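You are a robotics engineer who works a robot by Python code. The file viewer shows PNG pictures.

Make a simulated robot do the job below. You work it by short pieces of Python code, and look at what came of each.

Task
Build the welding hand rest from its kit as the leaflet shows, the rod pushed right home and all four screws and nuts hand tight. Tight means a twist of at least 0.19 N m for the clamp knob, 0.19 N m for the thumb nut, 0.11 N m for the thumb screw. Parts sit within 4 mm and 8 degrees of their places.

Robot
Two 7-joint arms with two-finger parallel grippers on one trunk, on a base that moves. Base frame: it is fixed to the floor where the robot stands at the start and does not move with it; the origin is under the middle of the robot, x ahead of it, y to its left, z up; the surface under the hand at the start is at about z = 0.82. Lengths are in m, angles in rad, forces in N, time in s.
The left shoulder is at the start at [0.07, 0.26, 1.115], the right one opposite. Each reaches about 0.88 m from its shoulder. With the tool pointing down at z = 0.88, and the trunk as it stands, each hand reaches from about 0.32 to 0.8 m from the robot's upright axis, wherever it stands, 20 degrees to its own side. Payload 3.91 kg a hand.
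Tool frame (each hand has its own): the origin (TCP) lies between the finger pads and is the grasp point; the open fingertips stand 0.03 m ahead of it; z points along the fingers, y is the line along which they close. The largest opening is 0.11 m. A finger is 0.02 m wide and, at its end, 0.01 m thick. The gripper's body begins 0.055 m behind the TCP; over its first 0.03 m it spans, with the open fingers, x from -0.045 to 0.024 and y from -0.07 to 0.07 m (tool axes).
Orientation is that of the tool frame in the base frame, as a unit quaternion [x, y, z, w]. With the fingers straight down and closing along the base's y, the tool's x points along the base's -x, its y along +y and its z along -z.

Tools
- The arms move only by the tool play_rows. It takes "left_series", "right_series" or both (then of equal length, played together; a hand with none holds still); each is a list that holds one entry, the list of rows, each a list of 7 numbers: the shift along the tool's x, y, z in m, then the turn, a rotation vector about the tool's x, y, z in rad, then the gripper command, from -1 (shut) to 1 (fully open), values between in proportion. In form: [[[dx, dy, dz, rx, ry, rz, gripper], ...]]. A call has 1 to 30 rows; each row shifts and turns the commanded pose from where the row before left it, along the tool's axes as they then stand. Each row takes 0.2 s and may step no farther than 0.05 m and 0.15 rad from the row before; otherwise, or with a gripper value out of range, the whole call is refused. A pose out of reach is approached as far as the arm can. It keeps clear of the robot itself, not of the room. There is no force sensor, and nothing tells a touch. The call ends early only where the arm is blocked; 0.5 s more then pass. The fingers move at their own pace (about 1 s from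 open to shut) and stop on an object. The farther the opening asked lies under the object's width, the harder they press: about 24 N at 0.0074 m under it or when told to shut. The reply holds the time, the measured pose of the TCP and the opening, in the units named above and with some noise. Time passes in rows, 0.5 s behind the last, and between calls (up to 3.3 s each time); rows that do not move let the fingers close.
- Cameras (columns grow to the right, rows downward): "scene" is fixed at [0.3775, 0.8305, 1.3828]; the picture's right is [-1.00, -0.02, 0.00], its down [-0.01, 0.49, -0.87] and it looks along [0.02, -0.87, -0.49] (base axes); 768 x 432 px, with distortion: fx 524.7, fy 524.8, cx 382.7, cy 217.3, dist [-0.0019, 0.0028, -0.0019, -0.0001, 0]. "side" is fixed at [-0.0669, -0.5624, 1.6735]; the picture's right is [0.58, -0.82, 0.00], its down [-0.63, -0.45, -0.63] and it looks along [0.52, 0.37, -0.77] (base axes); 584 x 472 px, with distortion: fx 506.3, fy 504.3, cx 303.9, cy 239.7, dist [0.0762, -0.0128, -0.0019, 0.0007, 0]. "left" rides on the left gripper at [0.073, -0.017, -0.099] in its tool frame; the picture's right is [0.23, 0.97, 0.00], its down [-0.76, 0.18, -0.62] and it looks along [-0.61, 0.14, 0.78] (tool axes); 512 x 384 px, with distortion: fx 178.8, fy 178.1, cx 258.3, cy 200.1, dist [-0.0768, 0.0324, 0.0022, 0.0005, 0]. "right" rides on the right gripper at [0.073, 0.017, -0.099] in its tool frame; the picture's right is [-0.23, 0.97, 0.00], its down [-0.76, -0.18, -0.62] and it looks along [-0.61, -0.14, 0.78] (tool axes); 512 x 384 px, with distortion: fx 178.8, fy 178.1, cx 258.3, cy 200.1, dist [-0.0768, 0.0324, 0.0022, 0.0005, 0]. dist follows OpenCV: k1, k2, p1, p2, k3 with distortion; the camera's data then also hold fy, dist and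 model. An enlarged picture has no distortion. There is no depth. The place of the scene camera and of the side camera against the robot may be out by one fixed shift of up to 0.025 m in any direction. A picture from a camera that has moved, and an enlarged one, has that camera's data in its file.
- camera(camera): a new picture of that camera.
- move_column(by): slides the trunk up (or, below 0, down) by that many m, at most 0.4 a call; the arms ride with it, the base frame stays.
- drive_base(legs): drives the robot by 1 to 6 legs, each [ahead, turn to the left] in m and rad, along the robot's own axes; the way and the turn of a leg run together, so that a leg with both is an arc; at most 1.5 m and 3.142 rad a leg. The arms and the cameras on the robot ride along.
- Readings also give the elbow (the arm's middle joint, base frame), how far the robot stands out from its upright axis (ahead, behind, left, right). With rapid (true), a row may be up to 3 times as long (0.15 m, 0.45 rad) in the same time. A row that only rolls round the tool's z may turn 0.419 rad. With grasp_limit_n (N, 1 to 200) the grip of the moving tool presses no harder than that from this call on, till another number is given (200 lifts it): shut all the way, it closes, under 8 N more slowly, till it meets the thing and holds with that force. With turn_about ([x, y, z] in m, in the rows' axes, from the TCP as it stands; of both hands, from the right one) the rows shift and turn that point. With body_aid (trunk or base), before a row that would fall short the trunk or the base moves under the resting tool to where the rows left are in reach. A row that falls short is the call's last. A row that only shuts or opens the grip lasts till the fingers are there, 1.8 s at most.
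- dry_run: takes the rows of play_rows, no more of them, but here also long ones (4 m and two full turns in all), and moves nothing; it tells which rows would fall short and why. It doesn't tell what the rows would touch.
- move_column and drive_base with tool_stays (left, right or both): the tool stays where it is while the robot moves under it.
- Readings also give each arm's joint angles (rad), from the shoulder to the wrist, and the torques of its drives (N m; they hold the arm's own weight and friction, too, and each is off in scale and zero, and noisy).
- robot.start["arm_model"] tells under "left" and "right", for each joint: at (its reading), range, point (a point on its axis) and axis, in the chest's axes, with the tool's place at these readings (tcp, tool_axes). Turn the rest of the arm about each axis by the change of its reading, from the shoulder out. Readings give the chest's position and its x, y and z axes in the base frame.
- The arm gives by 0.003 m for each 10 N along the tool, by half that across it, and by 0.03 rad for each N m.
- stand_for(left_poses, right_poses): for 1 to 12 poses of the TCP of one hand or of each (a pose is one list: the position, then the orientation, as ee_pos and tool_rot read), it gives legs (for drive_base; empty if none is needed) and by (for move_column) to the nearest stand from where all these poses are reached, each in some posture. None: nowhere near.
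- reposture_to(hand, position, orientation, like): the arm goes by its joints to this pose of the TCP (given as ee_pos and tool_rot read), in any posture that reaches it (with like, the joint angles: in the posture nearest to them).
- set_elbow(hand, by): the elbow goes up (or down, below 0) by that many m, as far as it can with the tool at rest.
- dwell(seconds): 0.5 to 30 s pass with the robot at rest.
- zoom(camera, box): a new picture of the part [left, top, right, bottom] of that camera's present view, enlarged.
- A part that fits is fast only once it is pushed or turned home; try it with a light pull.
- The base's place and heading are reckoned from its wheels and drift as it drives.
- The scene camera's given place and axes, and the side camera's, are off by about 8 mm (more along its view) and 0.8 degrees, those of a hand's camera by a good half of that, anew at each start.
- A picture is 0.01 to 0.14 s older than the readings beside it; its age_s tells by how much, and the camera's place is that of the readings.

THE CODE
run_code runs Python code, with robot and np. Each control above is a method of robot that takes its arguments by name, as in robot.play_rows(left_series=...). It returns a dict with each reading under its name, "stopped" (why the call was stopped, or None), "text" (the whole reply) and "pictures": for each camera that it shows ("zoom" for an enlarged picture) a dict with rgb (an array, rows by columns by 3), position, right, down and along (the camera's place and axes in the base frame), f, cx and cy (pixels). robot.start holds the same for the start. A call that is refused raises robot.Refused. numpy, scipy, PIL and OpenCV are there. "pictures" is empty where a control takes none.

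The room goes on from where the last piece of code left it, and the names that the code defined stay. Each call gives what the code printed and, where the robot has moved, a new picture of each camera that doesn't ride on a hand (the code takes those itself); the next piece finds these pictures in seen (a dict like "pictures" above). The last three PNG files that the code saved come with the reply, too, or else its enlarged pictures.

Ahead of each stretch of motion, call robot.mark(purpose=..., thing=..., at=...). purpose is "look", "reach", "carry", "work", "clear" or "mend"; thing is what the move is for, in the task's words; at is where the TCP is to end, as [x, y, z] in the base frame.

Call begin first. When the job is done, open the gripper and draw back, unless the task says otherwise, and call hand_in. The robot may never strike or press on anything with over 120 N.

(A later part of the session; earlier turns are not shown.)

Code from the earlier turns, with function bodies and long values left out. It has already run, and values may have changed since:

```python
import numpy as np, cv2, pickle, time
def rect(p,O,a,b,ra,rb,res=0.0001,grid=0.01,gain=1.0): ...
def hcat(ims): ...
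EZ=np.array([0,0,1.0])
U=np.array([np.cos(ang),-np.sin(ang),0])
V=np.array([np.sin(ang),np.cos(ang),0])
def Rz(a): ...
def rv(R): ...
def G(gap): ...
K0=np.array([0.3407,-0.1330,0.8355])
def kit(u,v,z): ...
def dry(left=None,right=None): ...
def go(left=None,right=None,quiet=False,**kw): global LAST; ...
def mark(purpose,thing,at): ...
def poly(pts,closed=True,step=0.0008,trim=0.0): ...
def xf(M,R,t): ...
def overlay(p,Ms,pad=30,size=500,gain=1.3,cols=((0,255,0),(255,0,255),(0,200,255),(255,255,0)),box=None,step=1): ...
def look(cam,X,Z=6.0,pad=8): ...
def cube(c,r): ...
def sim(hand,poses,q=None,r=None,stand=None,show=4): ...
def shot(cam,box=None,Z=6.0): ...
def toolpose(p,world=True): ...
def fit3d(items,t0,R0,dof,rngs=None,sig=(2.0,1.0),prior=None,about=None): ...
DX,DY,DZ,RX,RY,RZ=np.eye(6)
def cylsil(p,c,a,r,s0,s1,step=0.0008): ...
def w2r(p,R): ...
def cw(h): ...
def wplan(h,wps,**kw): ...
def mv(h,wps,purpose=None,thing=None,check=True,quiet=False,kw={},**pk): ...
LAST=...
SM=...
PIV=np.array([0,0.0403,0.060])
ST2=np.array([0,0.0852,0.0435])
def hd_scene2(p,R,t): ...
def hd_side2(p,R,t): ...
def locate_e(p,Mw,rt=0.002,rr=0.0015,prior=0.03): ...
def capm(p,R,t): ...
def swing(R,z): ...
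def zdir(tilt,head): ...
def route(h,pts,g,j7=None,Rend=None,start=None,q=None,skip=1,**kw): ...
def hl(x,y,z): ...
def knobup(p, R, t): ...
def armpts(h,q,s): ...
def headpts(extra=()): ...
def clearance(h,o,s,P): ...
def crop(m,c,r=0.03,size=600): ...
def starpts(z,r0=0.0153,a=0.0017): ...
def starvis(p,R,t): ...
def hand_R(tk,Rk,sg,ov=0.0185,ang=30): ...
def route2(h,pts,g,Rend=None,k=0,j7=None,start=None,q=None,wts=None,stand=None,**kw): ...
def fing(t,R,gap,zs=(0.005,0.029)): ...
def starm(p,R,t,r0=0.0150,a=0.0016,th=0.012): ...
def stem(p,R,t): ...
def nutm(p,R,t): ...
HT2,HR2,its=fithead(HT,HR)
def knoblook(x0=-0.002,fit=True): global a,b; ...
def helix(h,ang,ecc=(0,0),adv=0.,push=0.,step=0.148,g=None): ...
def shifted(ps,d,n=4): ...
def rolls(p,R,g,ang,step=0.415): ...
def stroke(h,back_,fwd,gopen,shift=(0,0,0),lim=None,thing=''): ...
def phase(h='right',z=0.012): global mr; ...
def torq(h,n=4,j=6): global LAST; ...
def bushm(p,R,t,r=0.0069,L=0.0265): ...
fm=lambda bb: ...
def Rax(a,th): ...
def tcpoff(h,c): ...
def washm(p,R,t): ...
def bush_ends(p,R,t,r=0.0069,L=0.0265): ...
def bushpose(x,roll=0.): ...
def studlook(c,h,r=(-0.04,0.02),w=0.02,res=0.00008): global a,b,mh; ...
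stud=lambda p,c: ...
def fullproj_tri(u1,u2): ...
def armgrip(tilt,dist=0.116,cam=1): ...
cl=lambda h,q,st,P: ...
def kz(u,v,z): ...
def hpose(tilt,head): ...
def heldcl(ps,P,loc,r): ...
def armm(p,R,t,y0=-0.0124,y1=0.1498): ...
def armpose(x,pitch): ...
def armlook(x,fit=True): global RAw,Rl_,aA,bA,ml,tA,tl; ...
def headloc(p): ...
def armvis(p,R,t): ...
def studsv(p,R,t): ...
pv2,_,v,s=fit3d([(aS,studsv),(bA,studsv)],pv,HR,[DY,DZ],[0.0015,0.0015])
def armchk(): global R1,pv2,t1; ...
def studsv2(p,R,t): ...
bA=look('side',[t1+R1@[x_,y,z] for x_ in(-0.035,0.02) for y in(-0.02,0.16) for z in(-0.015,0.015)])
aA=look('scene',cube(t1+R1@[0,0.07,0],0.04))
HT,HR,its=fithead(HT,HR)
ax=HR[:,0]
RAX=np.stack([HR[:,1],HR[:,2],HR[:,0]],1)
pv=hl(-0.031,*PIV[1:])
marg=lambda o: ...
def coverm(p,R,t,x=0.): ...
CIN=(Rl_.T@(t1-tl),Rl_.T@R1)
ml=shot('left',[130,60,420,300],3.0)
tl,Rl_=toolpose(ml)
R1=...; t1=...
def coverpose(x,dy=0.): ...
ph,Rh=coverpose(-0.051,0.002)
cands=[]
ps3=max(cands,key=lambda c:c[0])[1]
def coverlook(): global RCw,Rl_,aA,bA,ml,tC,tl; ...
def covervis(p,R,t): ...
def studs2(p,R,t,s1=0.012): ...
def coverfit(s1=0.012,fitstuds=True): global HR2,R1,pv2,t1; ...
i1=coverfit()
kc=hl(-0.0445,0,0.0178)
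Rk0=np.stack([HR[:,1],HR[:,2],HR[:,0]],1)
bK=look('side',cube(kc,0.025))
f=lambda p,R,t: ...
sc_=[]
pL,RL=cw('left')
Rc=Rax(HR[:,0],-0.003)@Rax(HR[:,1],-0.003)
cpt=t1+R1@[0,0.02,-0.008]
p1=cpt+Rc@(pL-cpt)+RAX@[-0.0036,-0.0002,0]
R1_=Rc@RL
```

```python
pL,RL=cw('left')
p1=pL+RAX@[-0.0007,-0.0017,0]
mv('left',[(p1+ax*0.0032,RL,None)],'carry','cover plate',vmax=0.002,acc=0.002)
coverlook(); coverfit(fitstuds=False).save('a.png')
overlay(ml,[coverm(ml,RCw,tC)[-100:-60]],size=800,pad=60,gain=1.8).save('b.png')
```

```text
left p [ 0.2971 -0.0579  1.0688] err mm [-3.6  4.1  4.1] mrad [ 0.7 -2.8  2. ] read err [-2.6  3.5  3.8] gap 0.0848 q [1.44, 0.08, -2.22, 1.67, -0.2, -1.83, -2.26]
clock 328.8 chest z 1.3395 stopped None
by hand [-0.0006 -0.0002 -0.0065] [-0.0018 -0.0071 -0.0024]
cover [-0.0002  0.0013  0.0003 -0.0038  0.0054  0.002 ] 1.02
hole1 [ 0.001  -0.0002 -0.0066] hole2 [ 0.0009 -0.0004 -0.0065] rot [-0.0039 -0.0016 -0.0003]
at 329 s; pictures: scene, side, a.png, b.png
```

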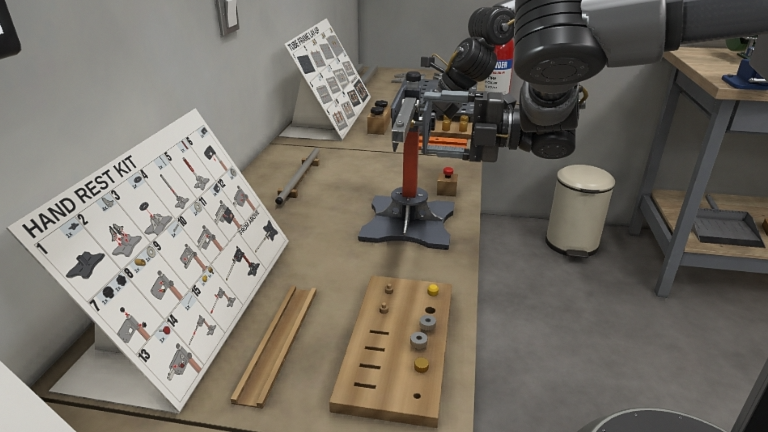

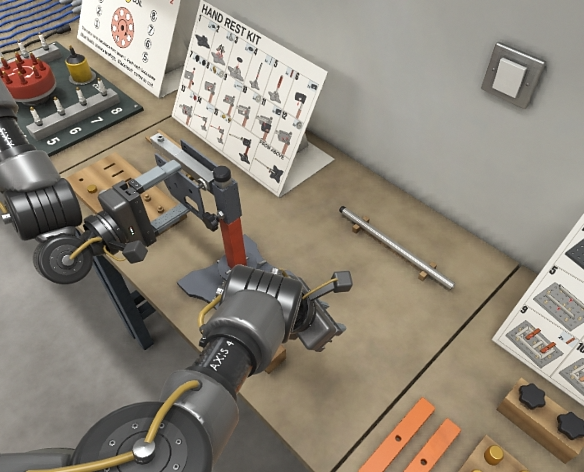

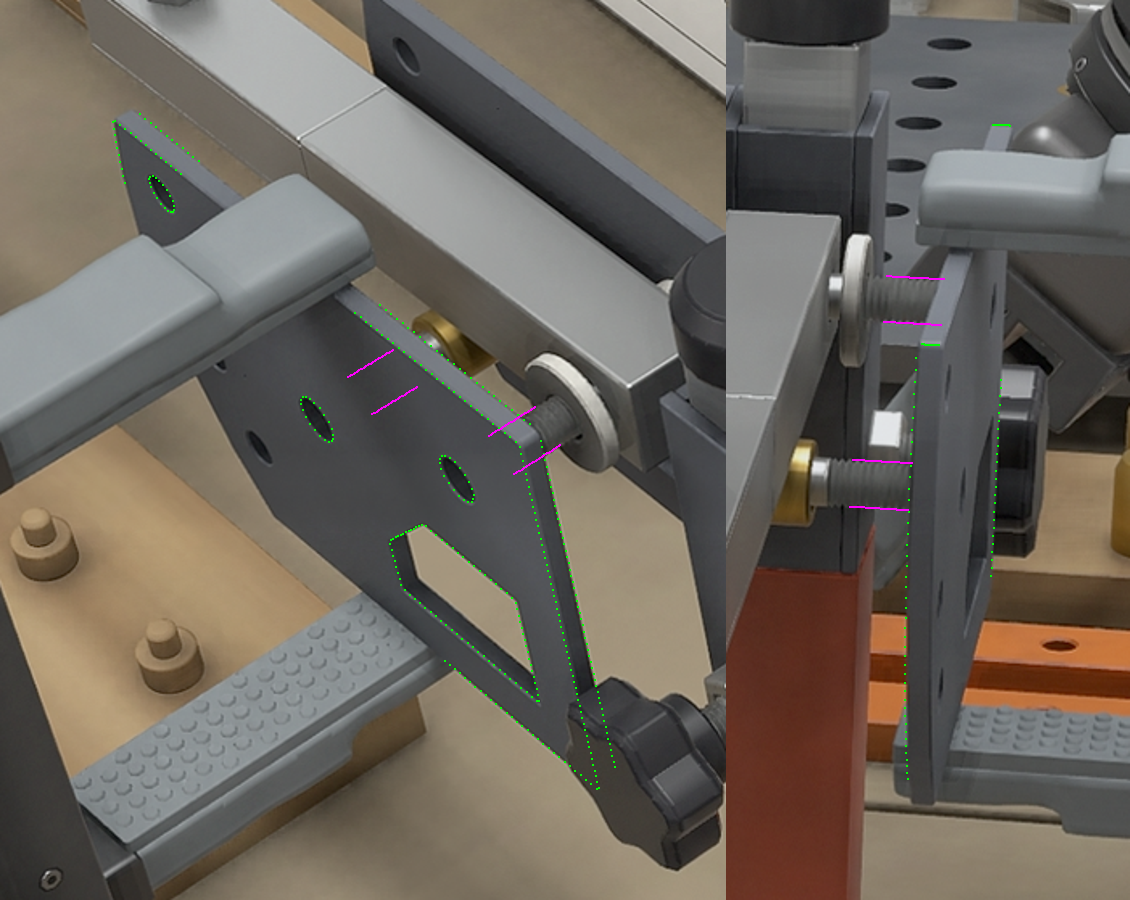

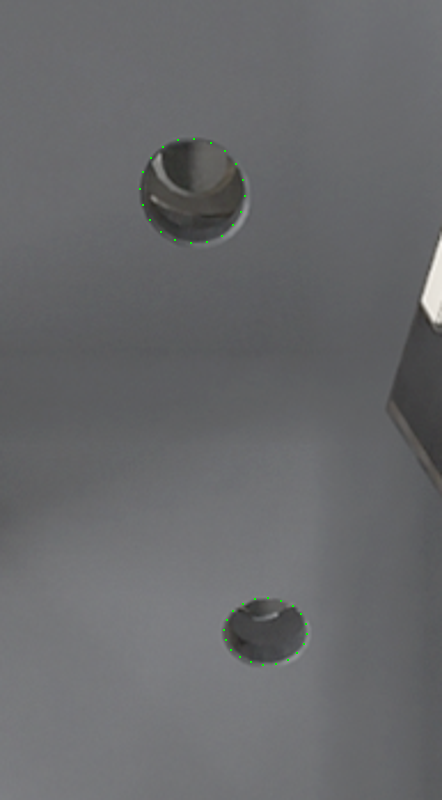

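```python
pL,RL=cw('left'); tq0=np.array(LAST['left_joint torques'])
p1=pL+RAX@[-0.001,0.0001,0]
ps=[w2r(p1+ax*0.0005,RL)+(-1.,)]*2; ps+=wplan('left',[(p1+ax*0.0085,RL,None)],start=ps[-1],vmax=0.002,acc=0.0015)
mark('carry','cover plate',p1+ax*0.02); go(left=ps); print(np.round(np.array(LAST['left_joint torques'])-tq0,2))
coverlook(); i1=coverfit(fitstuds=False)
hcat([i1,overlay(ml,[coverm(ml,RCw,tC)[-100:-60]],size=900,pad=60,gain=1.8)]).save('a.png')
```

```text
left p [ 0.3057 -0.0603  1.0689] err mm [-3.2  4.1  4.1] mrad [ 1.2 -2.4  1.1] read err [-1.4  3.2  3.7] gap 0.0848 q [1.44, 0.07, -2.22, 1.64, -0.21, -1.81, -2.26]
clock 330.5 chest z 1.3395 stopped None
[ 0.18  0.51 -0.72 -0.99  0.02 -0.05  0.09]
by hand [-0.0014 -0.      0.0023] [-0.0014 -0.0068 -0.0032]
cover [ 0.0002  0.0007  0.0003 -0.0023  0.0053  0.0042] 0.99
hole1 [-0.0004 -0.0001  0.0027] hole2 [-0.0004 -0.0001  0.0027] rot [-0.0021 -0.0015  0.0011]
at 331 s; pictures: scene, side, a.png
```

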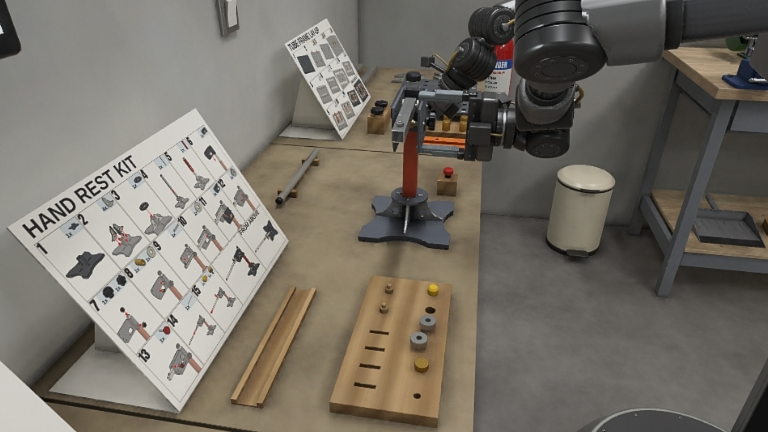

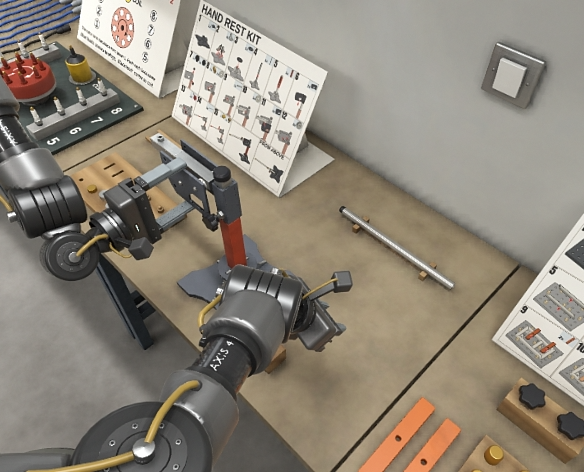

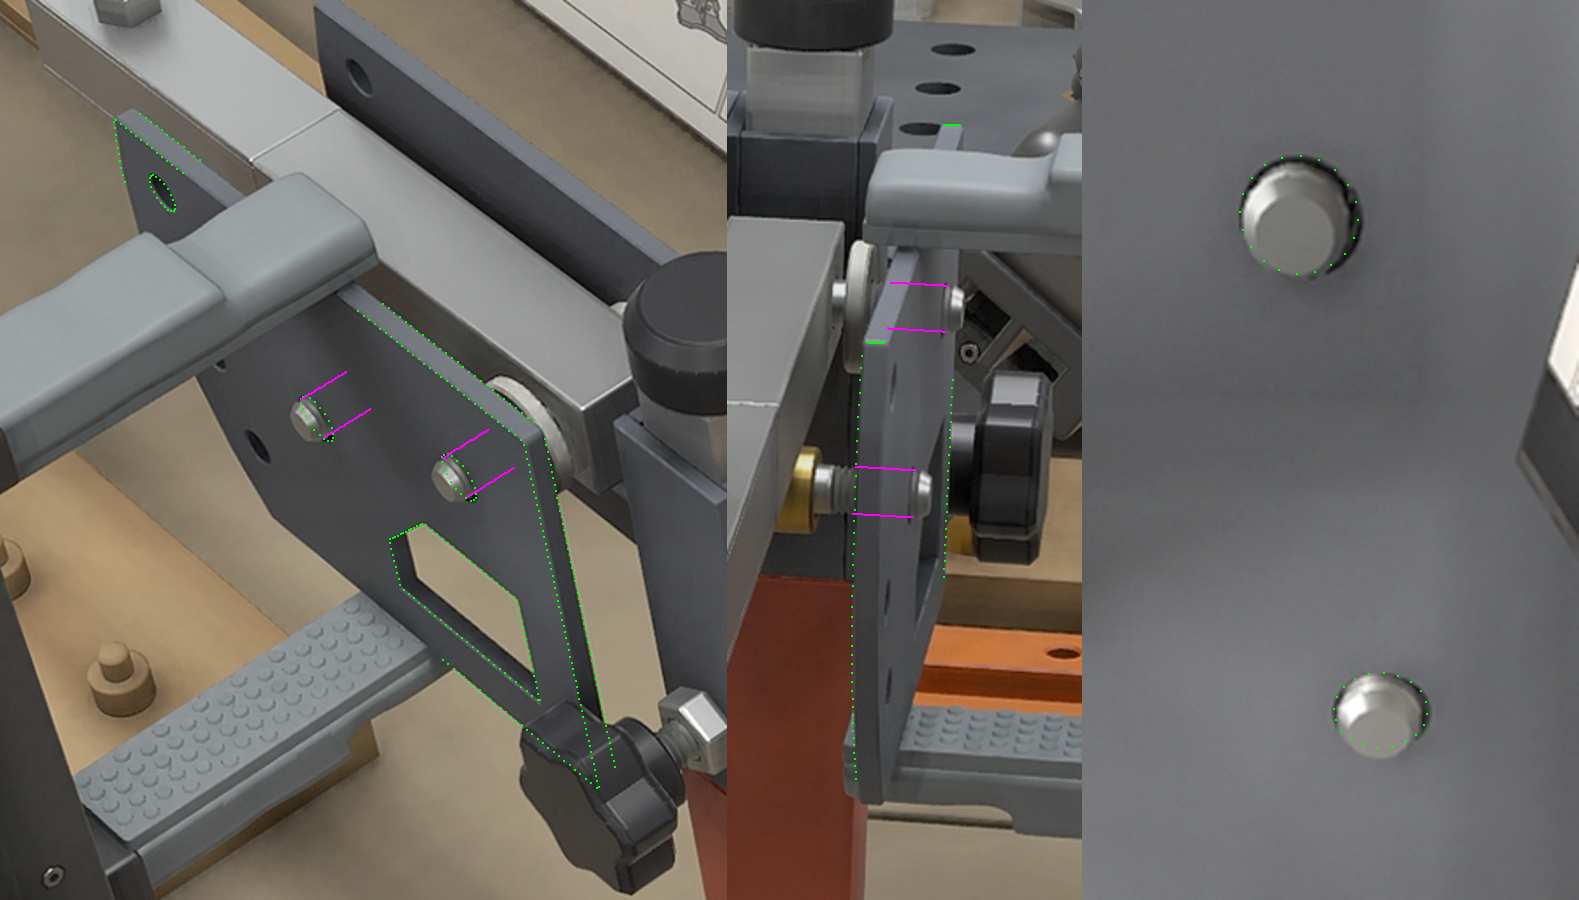

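```python
pL,RL=cw('left'); tq0=np.array(LAST['left_joint torques'])
mv('left',[(pL+RAX@[0.0002,0.0001,0.0128],RL,None)],'carry','cover plate',vmax=0.003,acc=0.002); print(np.round(np.array(LAST['left_joint torques'])-tq0,2))
coverlook(); i1=coverfit(fitstuds=False)
hcat([i1,rect(aA,pv,ax,HR[:,2],(-0.01,0.055),(-0.06,0.03),res=0.0001,grid=0.005)]).save('a.png')
```

```text
left p [ 0.3156 -0.0629  1.0702] err mm [-6.   3.5  5.4] mrad [ 2.7 -4.   0.4] read err [-5.3  4.   5.9] gap 0.0848 q [1.44, 0.07, -2.23, 1.61, -0.22, -1.77, -2.24]
clock 332.2 chest z 1.3391 stopped None
[ 1.7   0.41  1.03 -0.95  0.14  0.05 -0.04]
by hand [-0.0025  0.0012  0.0125] [ 0.0004 -0.008  -0.004 ]
cover [ 0.0002  0.0013 -0.0009 -0.0051  0.0064  0.0048] 0.95
hole1 [-0.0008  0.0001  0.013 ] hole2 [-0.0009 -0.      0.013 ] rot [-0.0031 -0.0015  0.0009]
at 332 s; pictures: scene, side, a.png
```

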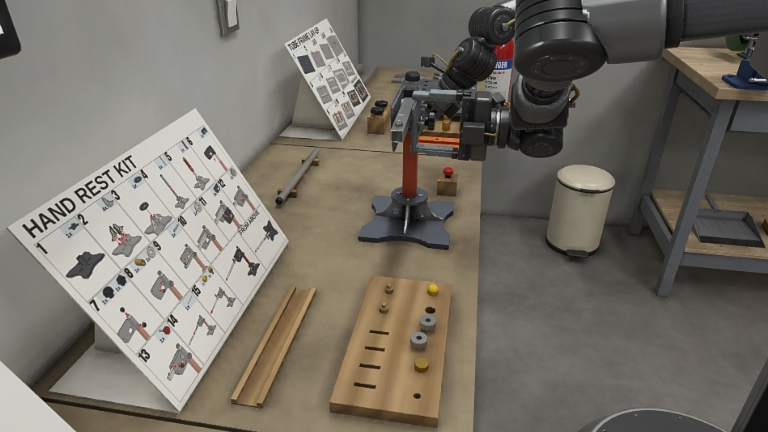

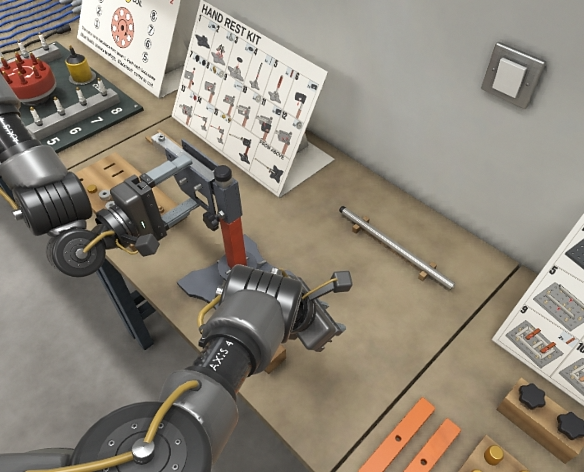

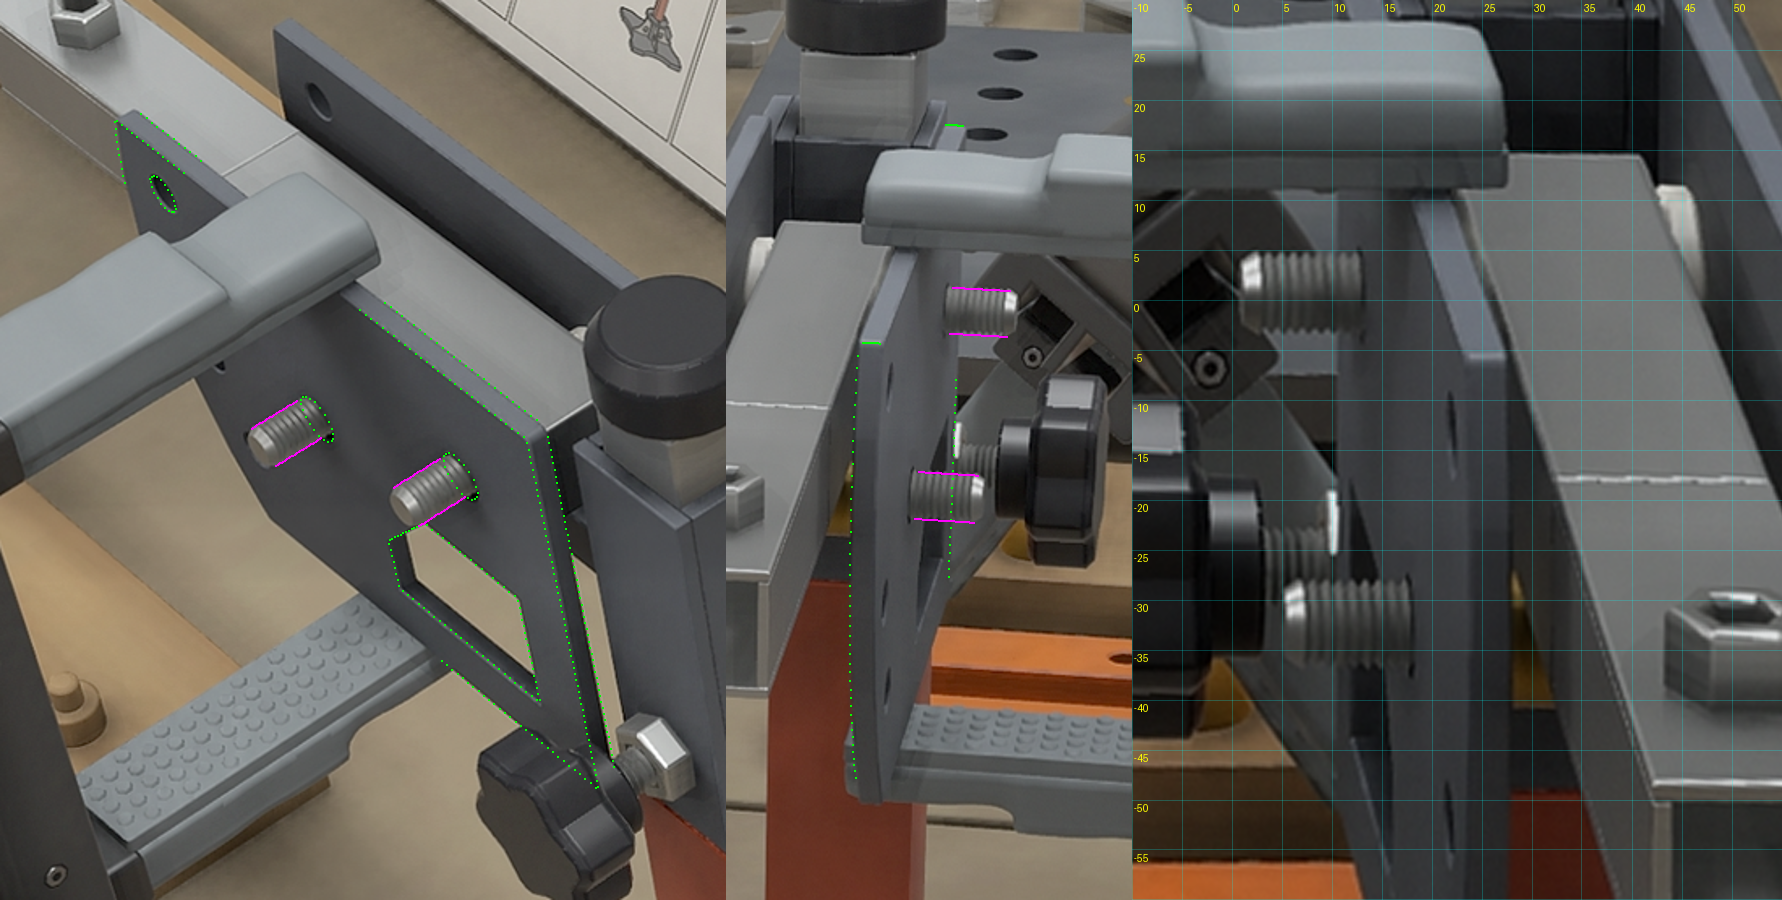

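```python
pL,RL=cw('left')
p1=pL+RAX@[0.0008,-0.0003,0]
mv('left',[(p1+ax*0.0003,RL,None,0.0002),(p1+ax*0.0026,RL,None)],'work','cover plate',vmax=0.001,acc=0.001); print(np.round(np.array(LAST['left_joint torques'])-tq0,2))
coverlook(); i1=coverfit(fitstuds=False)
hcat([rect(bA,pv,ax,HR[:,1],(-0.01,0.055),(-0.03,0.06),res=0.0001,grid=0.005),rect(aA,pv,ax,HR[:,2],(-0.01,0.055),(-0.06,0.03),res=0.0001,grid=0.005)]).save('a.png')
```

```text
left p [ 0.3172 -0.0625  1.0693] err mm [-7.   3.6  4.7] mrad [ 4.9 -7.1 -4.5] read err [-6.3  2.4  4.7] gap 0.0848 q [1.45, 0.07, -2.24, 1.61, -0.22, -1.76, -2.24]
clock 333.4 chest z 1.3391 stopped None
[ 1.48  1.32  0.29 -1.78  0.13  0.33  0.06]
by hand [-0.0019  0.0002  0.0138] [ 0.0031 -0.0105 -0.0088]
cover [ 0.      0.0011  0.0003 -0.0041  0.0049 -0.0073] 0.95
hole1 [-0.0004  0.0003  0.0138] hole2 [-0.0004  0.0003  0.0146] rot [ 0.0007 -0.0055 -0.0161]
at 333 s; pictures: scene, side, a.png
```

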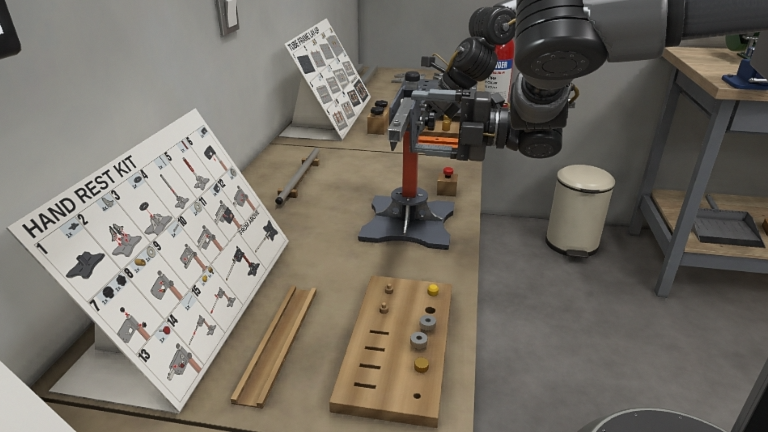

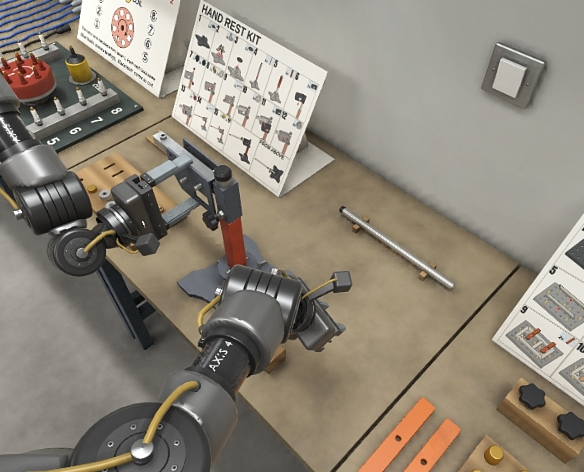

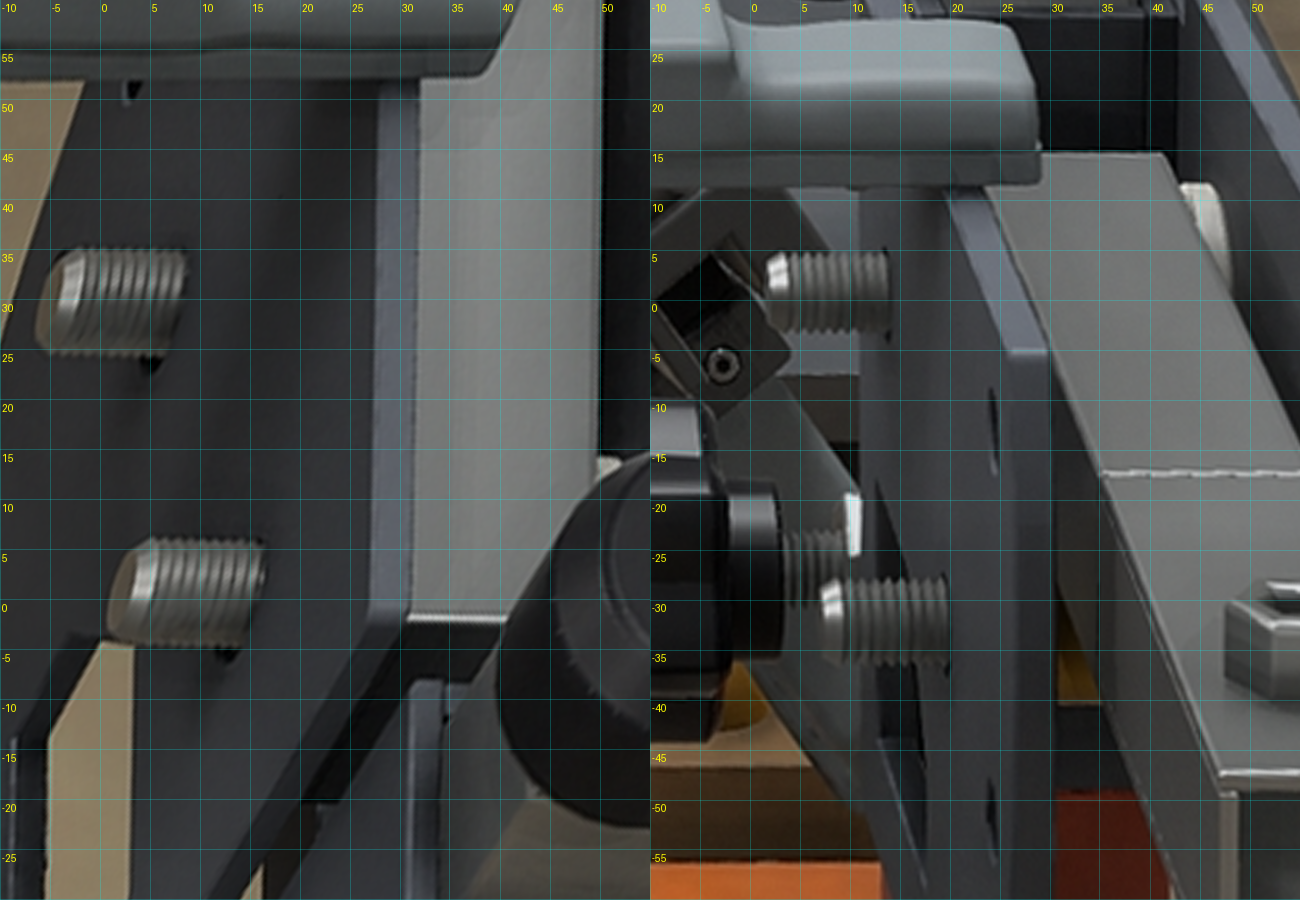

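```python
bb=look('side',[kit(a_,b_,0) for a_ in(-0.11,0.11) for b_ in(-0.11,0.11)]); aa=look('scene',[kit(a_,b_,z) for a_ in(-0.11,0.11) for b_ in(-0.11,0.11) for z in(-0.012,0.0)])
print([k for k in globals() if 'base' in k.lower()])
hcat([rect(aa,K0,-U,-V,(-0.11,0.11),(-0.11,0.11),res=0.00028,gain=1.3),rect(bb,K0,-U,-V,(-0.11,0.11),(-0.11,0.11),res=0.00028,gain=1.3)]).save('a.png')
```

```text
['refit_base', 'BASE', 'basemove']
at 333 s; pictures: a.png
```

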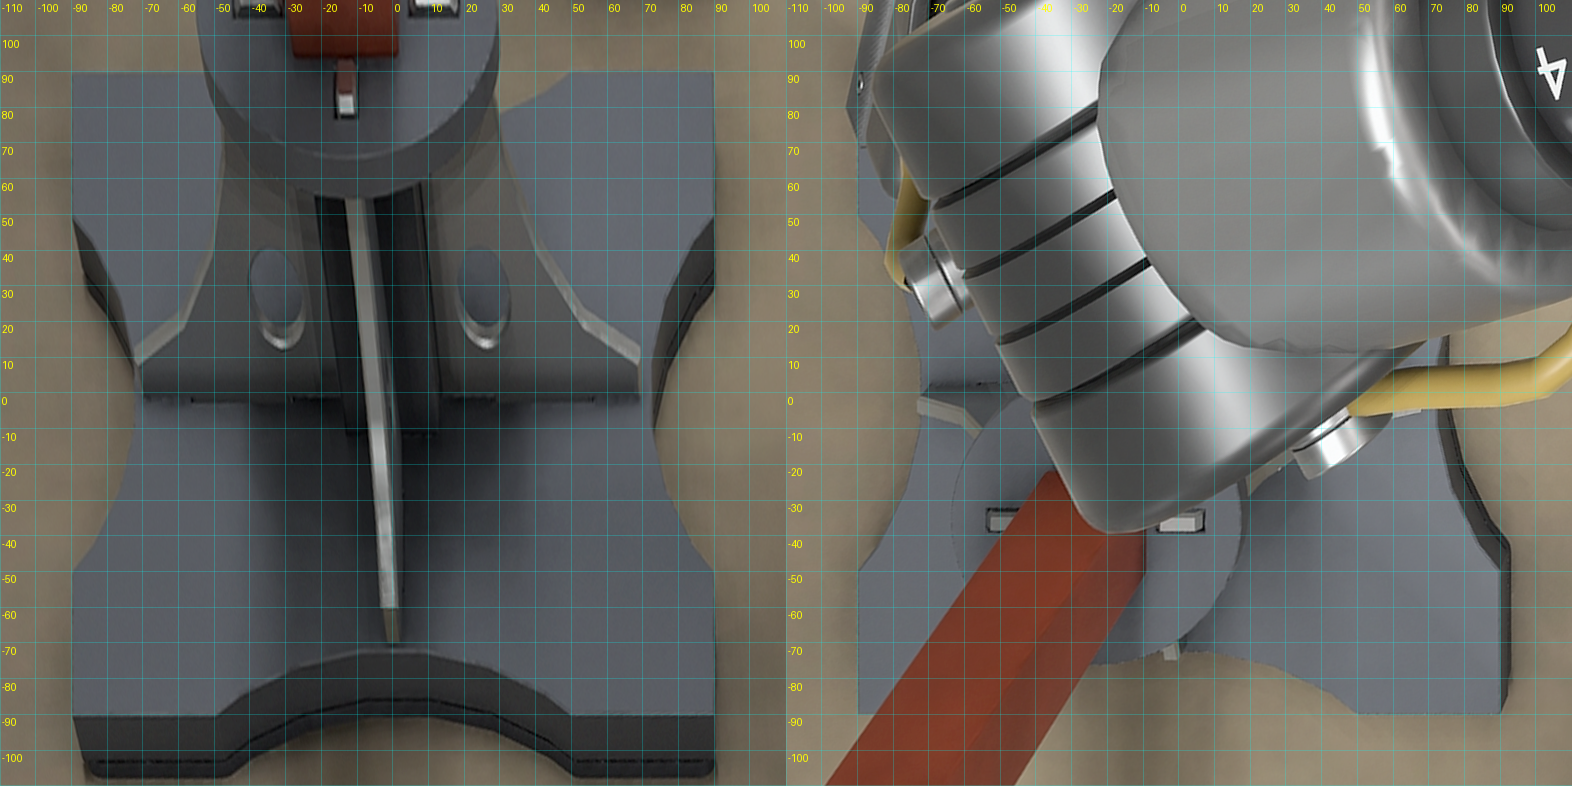

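```python
ml=shot('left',[200,110,320,260],6.0); tl,Rl_=toolpose(ml)
t5,R5,v,s=fit3d([(ml,lambda p,R,t: coverm(p,R,t)[-100:-60])],tl+Rl_@CIN[0],Rl_@CIN[1],[DY,DZ],[0.001,0.001])
i1=rect(ml,t5,-R5[:,1],R5[:,2],(-0.06,0.015),(-0.03,0.012),res=0.00007,grid=0.005,gain=1.6)
mr=look('right',[hl(0,0.04,0.06)],Z=6.0) if False else None
i1.save('a.png')
```

```text
at 333 s; pictures: a.png
```

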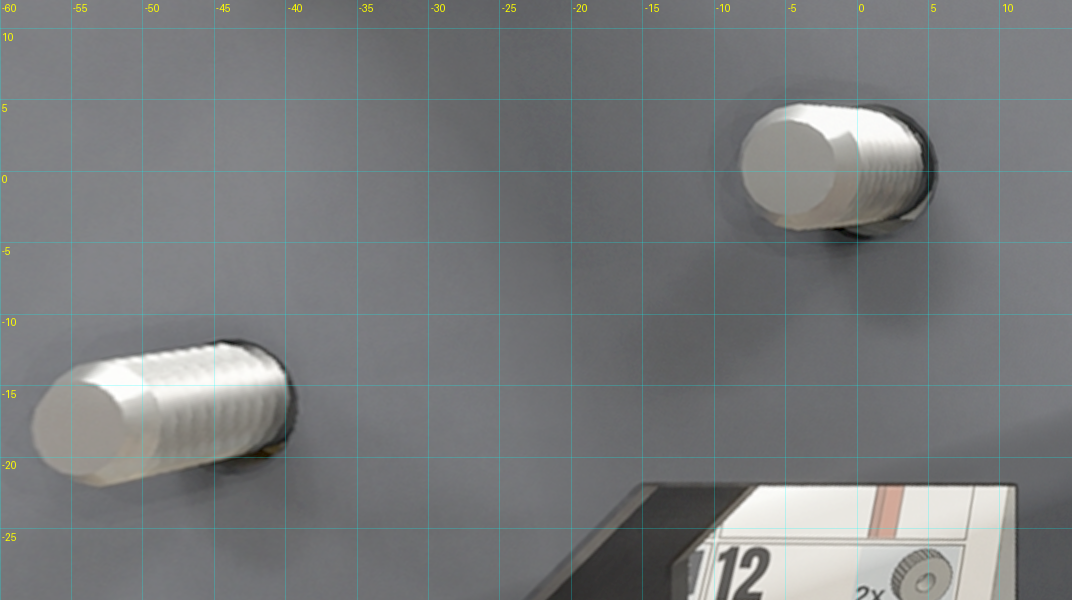

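```python
pL,RL=cw('left'); p1=pL+RAX@[0.0009,0.0006,0]
mark('work','cover plate',p1); go(left=[w2r(pL+(p1-pL)*k,RL)+(-1.,) for k in(0.4,0.8,1,1)]); print(np.round(np.array(LAST['left_joint torques'])-tq0,2))
def holes():
    global ml
    ml=shot('left',[200,110,320,260],6.0); tl,Rl_=toolpose(ml)
    return rect(ml,tl+Rl_@CIN[0],-(Rl_@CIN[1])[:,1],(Rl_@CIN[1])[:,2],(-0.06,0.015),(-0.03,0.012),res=0.00008,grid=0.005,gain=1.6)
coverlook()
hcat([holes(),rect(aA,pv,ax,HR[:,2],(-0.01,0.055),(-0.06,0.03),res=0.0001,grid=0.005)]).save('a.png')
```

```text
left p [ 0.3175 -0.0624  1.0693] err mm [-6.9  2.8  4.2] mrad [ 3.6 -5.9 -5.8] read err [-6.1  1.7  4.1] gap 0.0848 q [1.45, 0.07, -2.24, 1.61, -0.22, -1.76, -2.24]
clock 334.3 chest z 1.3391 stopped None
[ 1.27  2.08 -0.03 -2.09  0.15 -0.21 -0.06]
by hand [-0.0018  0.0003  0.014 ] [ 0.0016 -0.0096 -0.0101]
at 334 s; pictures: scene, side, a.png
```

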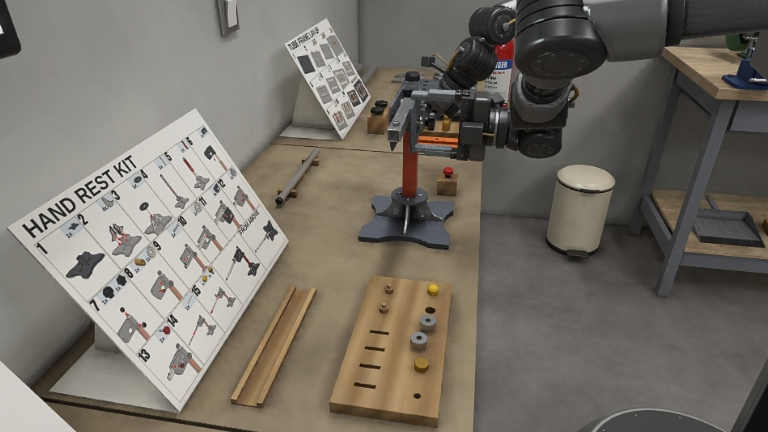

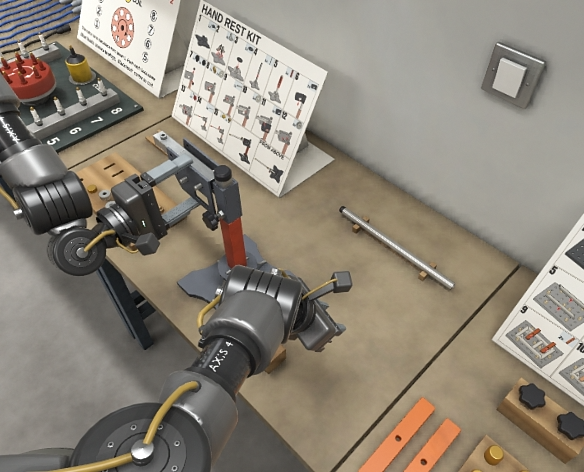

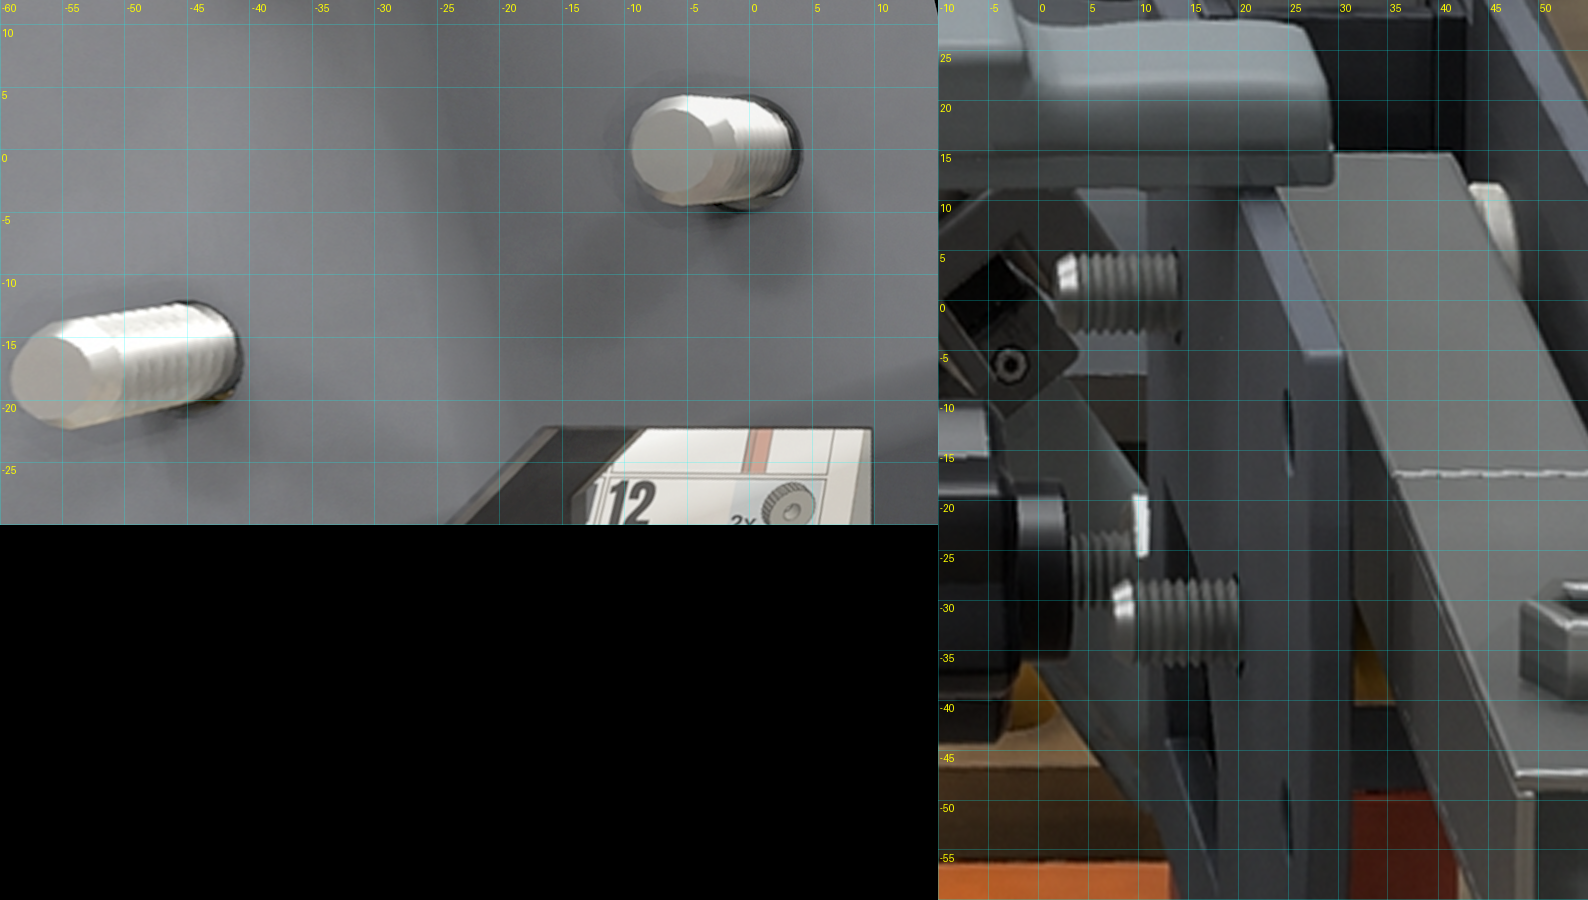

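```python
pL,RL=cw('left'); p1=pL+RAX@[-0.0009,-0.0005,-0.0045]
mark('clear','cover plate',p1)
ps=[w2r(pL+(p1-pL)*k,RL)+(-1.,) for k in(0.3,0.7,1,1)]; ps.append(ps[-1][:2]+(G(0.097),))
go(left=ps)
coverlook()
f=lambda p,R,t: studs2(p,R,t,0.010)
pv2,HR2,v,s=fit3d([(aA,f),(bA,f)],pv,HR,[DY,DZ,RX],[0.0015,0.0015,0.01],prior=0.003); print('studs',v,round(s,2))
hcat([rect(bA,pv,ax,HR[:,1],(-0.01,0.055),(-0.03,0.06),res=0.0001,grid=0.005),rect(aA,pv,ax,HR[:,2],(-0.01,0.055),(-0.06,0.03),res=0.0001,grid=0.005)]).save('a.png')
```

```text
left p [ 0.3165 -0.0629  1.0701] err mm [-3.4  2.4  5.4] mrad [-0.3 -4.   1.4] read err [-2.3  2.8  5.2] gap 0.0965 q [1.44, 0.07, -2.23, 1.61, -0.22, -1.77, -2.24]
clock 335.6 chest z 1.3391 stopped None
by hand [-0.0022  0.0012  0.0134] [-0.0026 -0.0085 -0.0029]
studs [-0.0003  0.0002 -0.0023] 1.02
at 336 s; pictures: scene, side, a.png
```

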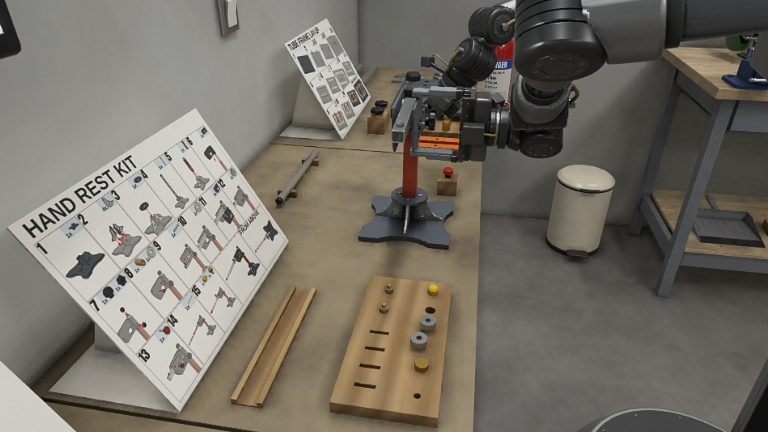

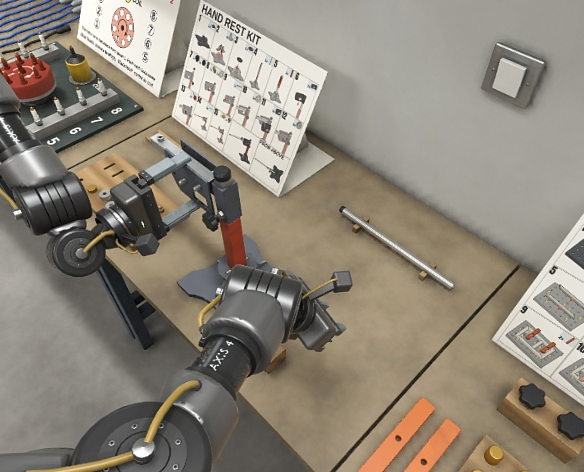

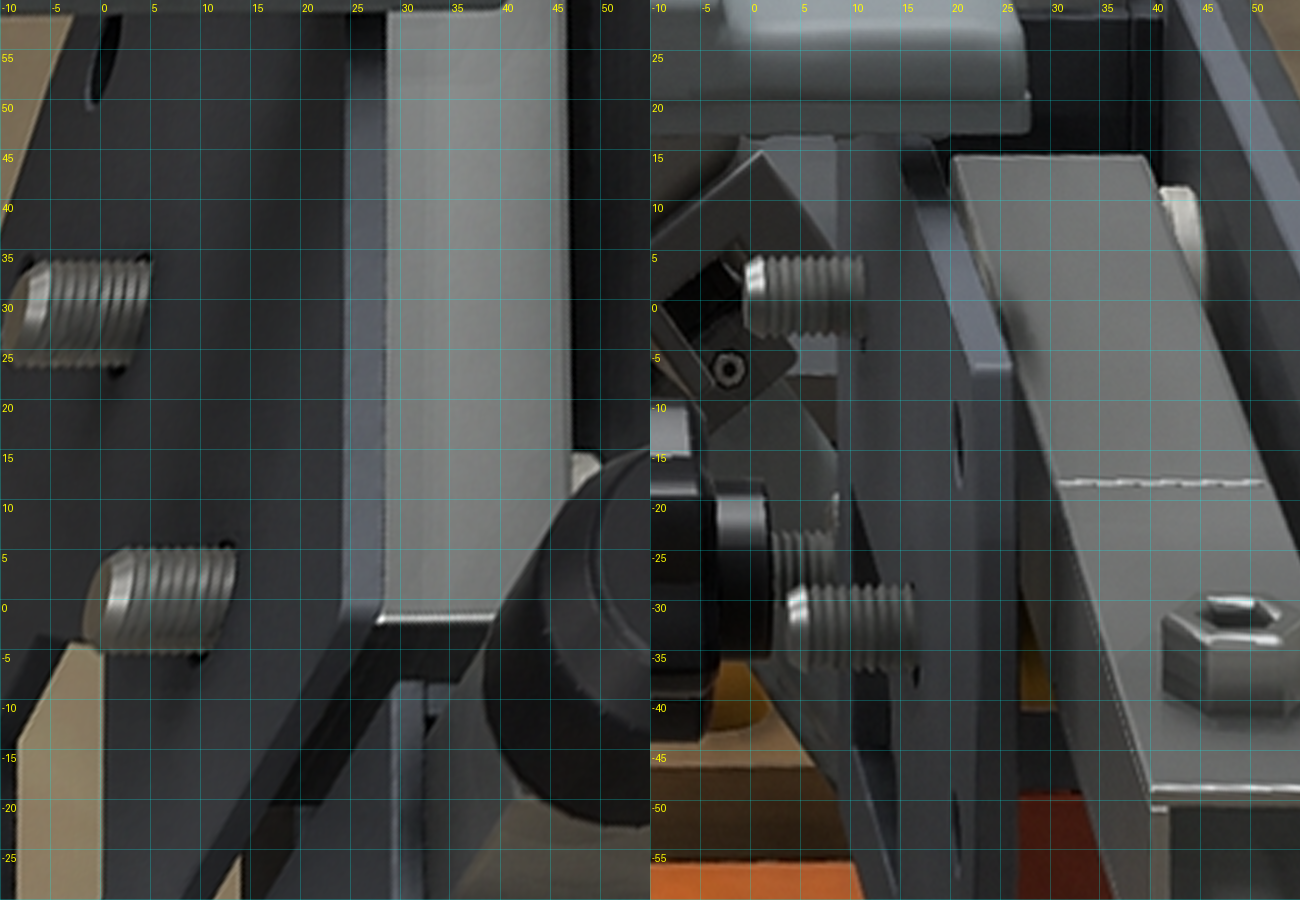

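```python
pv=pv2; HT=pv2-HR2@np.array([-0.031,0.0403,0.06]); HR=HR2; ax=HR[:,0]; RAX=np.stack([HR[:,1],HR[:,2],HR[:,0]],1); st2=hl(-0.031,*ST2[1:])
pL,RL=cw('left')
for nm,c in(('piv',pv),('st2',st2)):
    for xx in(-0.035,-0.018):
        p0=w2r(c+ax*xx,RL); ps=[p0+(0.,)]+rolls(p0[0],p0[1],0.,-5.0); ps+=rolls(p0[0],ps[-1][1],0.,5.39)
        o=sim('left',ps,show=0); print(nm,xx,np.round(o[13][:7],2),np.round(o[-1][:7],2),dry(left=ps)[:150])
n1=SM['nut1']; a=look('scene',[n1+[x,y,z] for x in(-0.03,0.04) for y in(-0.02,0.1) for z in(-0.02,0.01)])
rect(a,n1,-U,EZ,(-0.03,0.03),(-0.06,0.02),res=0.0001,grid=0.005).save('a.png')
```

```text
piv -0.035 [ 1.53 -0.12 -2.56  1.6   0.78 -1.89  2.09] [ 1.2   0.03 -1.69  1.54 -1.15 -1.95 -2.2 ] left hand would fall short: row 7, 8, 9, 10, 11, 12, 13, 14, 15, 16, 17, 18, 19, 20, 21 (row 7: the arm would meet the robot's body; short by 0.0 m an
piv -0.018 [ 1.51 -0.11 -2.56  1.54  0.86 -1.83  2.  ] [ 1.24  0.01 -1.72  1.47 -1.23 -1.89 -2.09] left hand would fall short: row 7, 8, 9, 10, 11, 12, 13, 14, 15, 16, 17, 18, 19, 20, 21 (row 7: the arm would meet the robot's body; short by 0.0 m an
st2 -0.035 [ 1.54 -0.03 -2.56  1.71  0.5  -1.88  2.38] [ 1.16  0.13 -1.68  1.62 -1.24 -1.99 -2.11] left hand would fall short: row 6, 7, 8, 9, 10, 11, 12, 13, 14, 15, 16, 17, 18, 19, 20, 21, 22 (row 6: the arm would meet the robot's body; short by 0
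st2 -0.018 [ 1.53 -0.02 -2.56  1.66  0.54 -1.83  2.33] [ 1.18  0.11 -1.68  1.54 -1.37 -1.96 -1.98] left hand would fall short: row 6, 7, 8, 9, 10, 11, 12, 13, 14, 15, 16, 17, 18, 19, 20, 21, 22 (row 6: the arm would meet the robot's body; short by 0
at 336 s; pictures: scene, side, a.png
```

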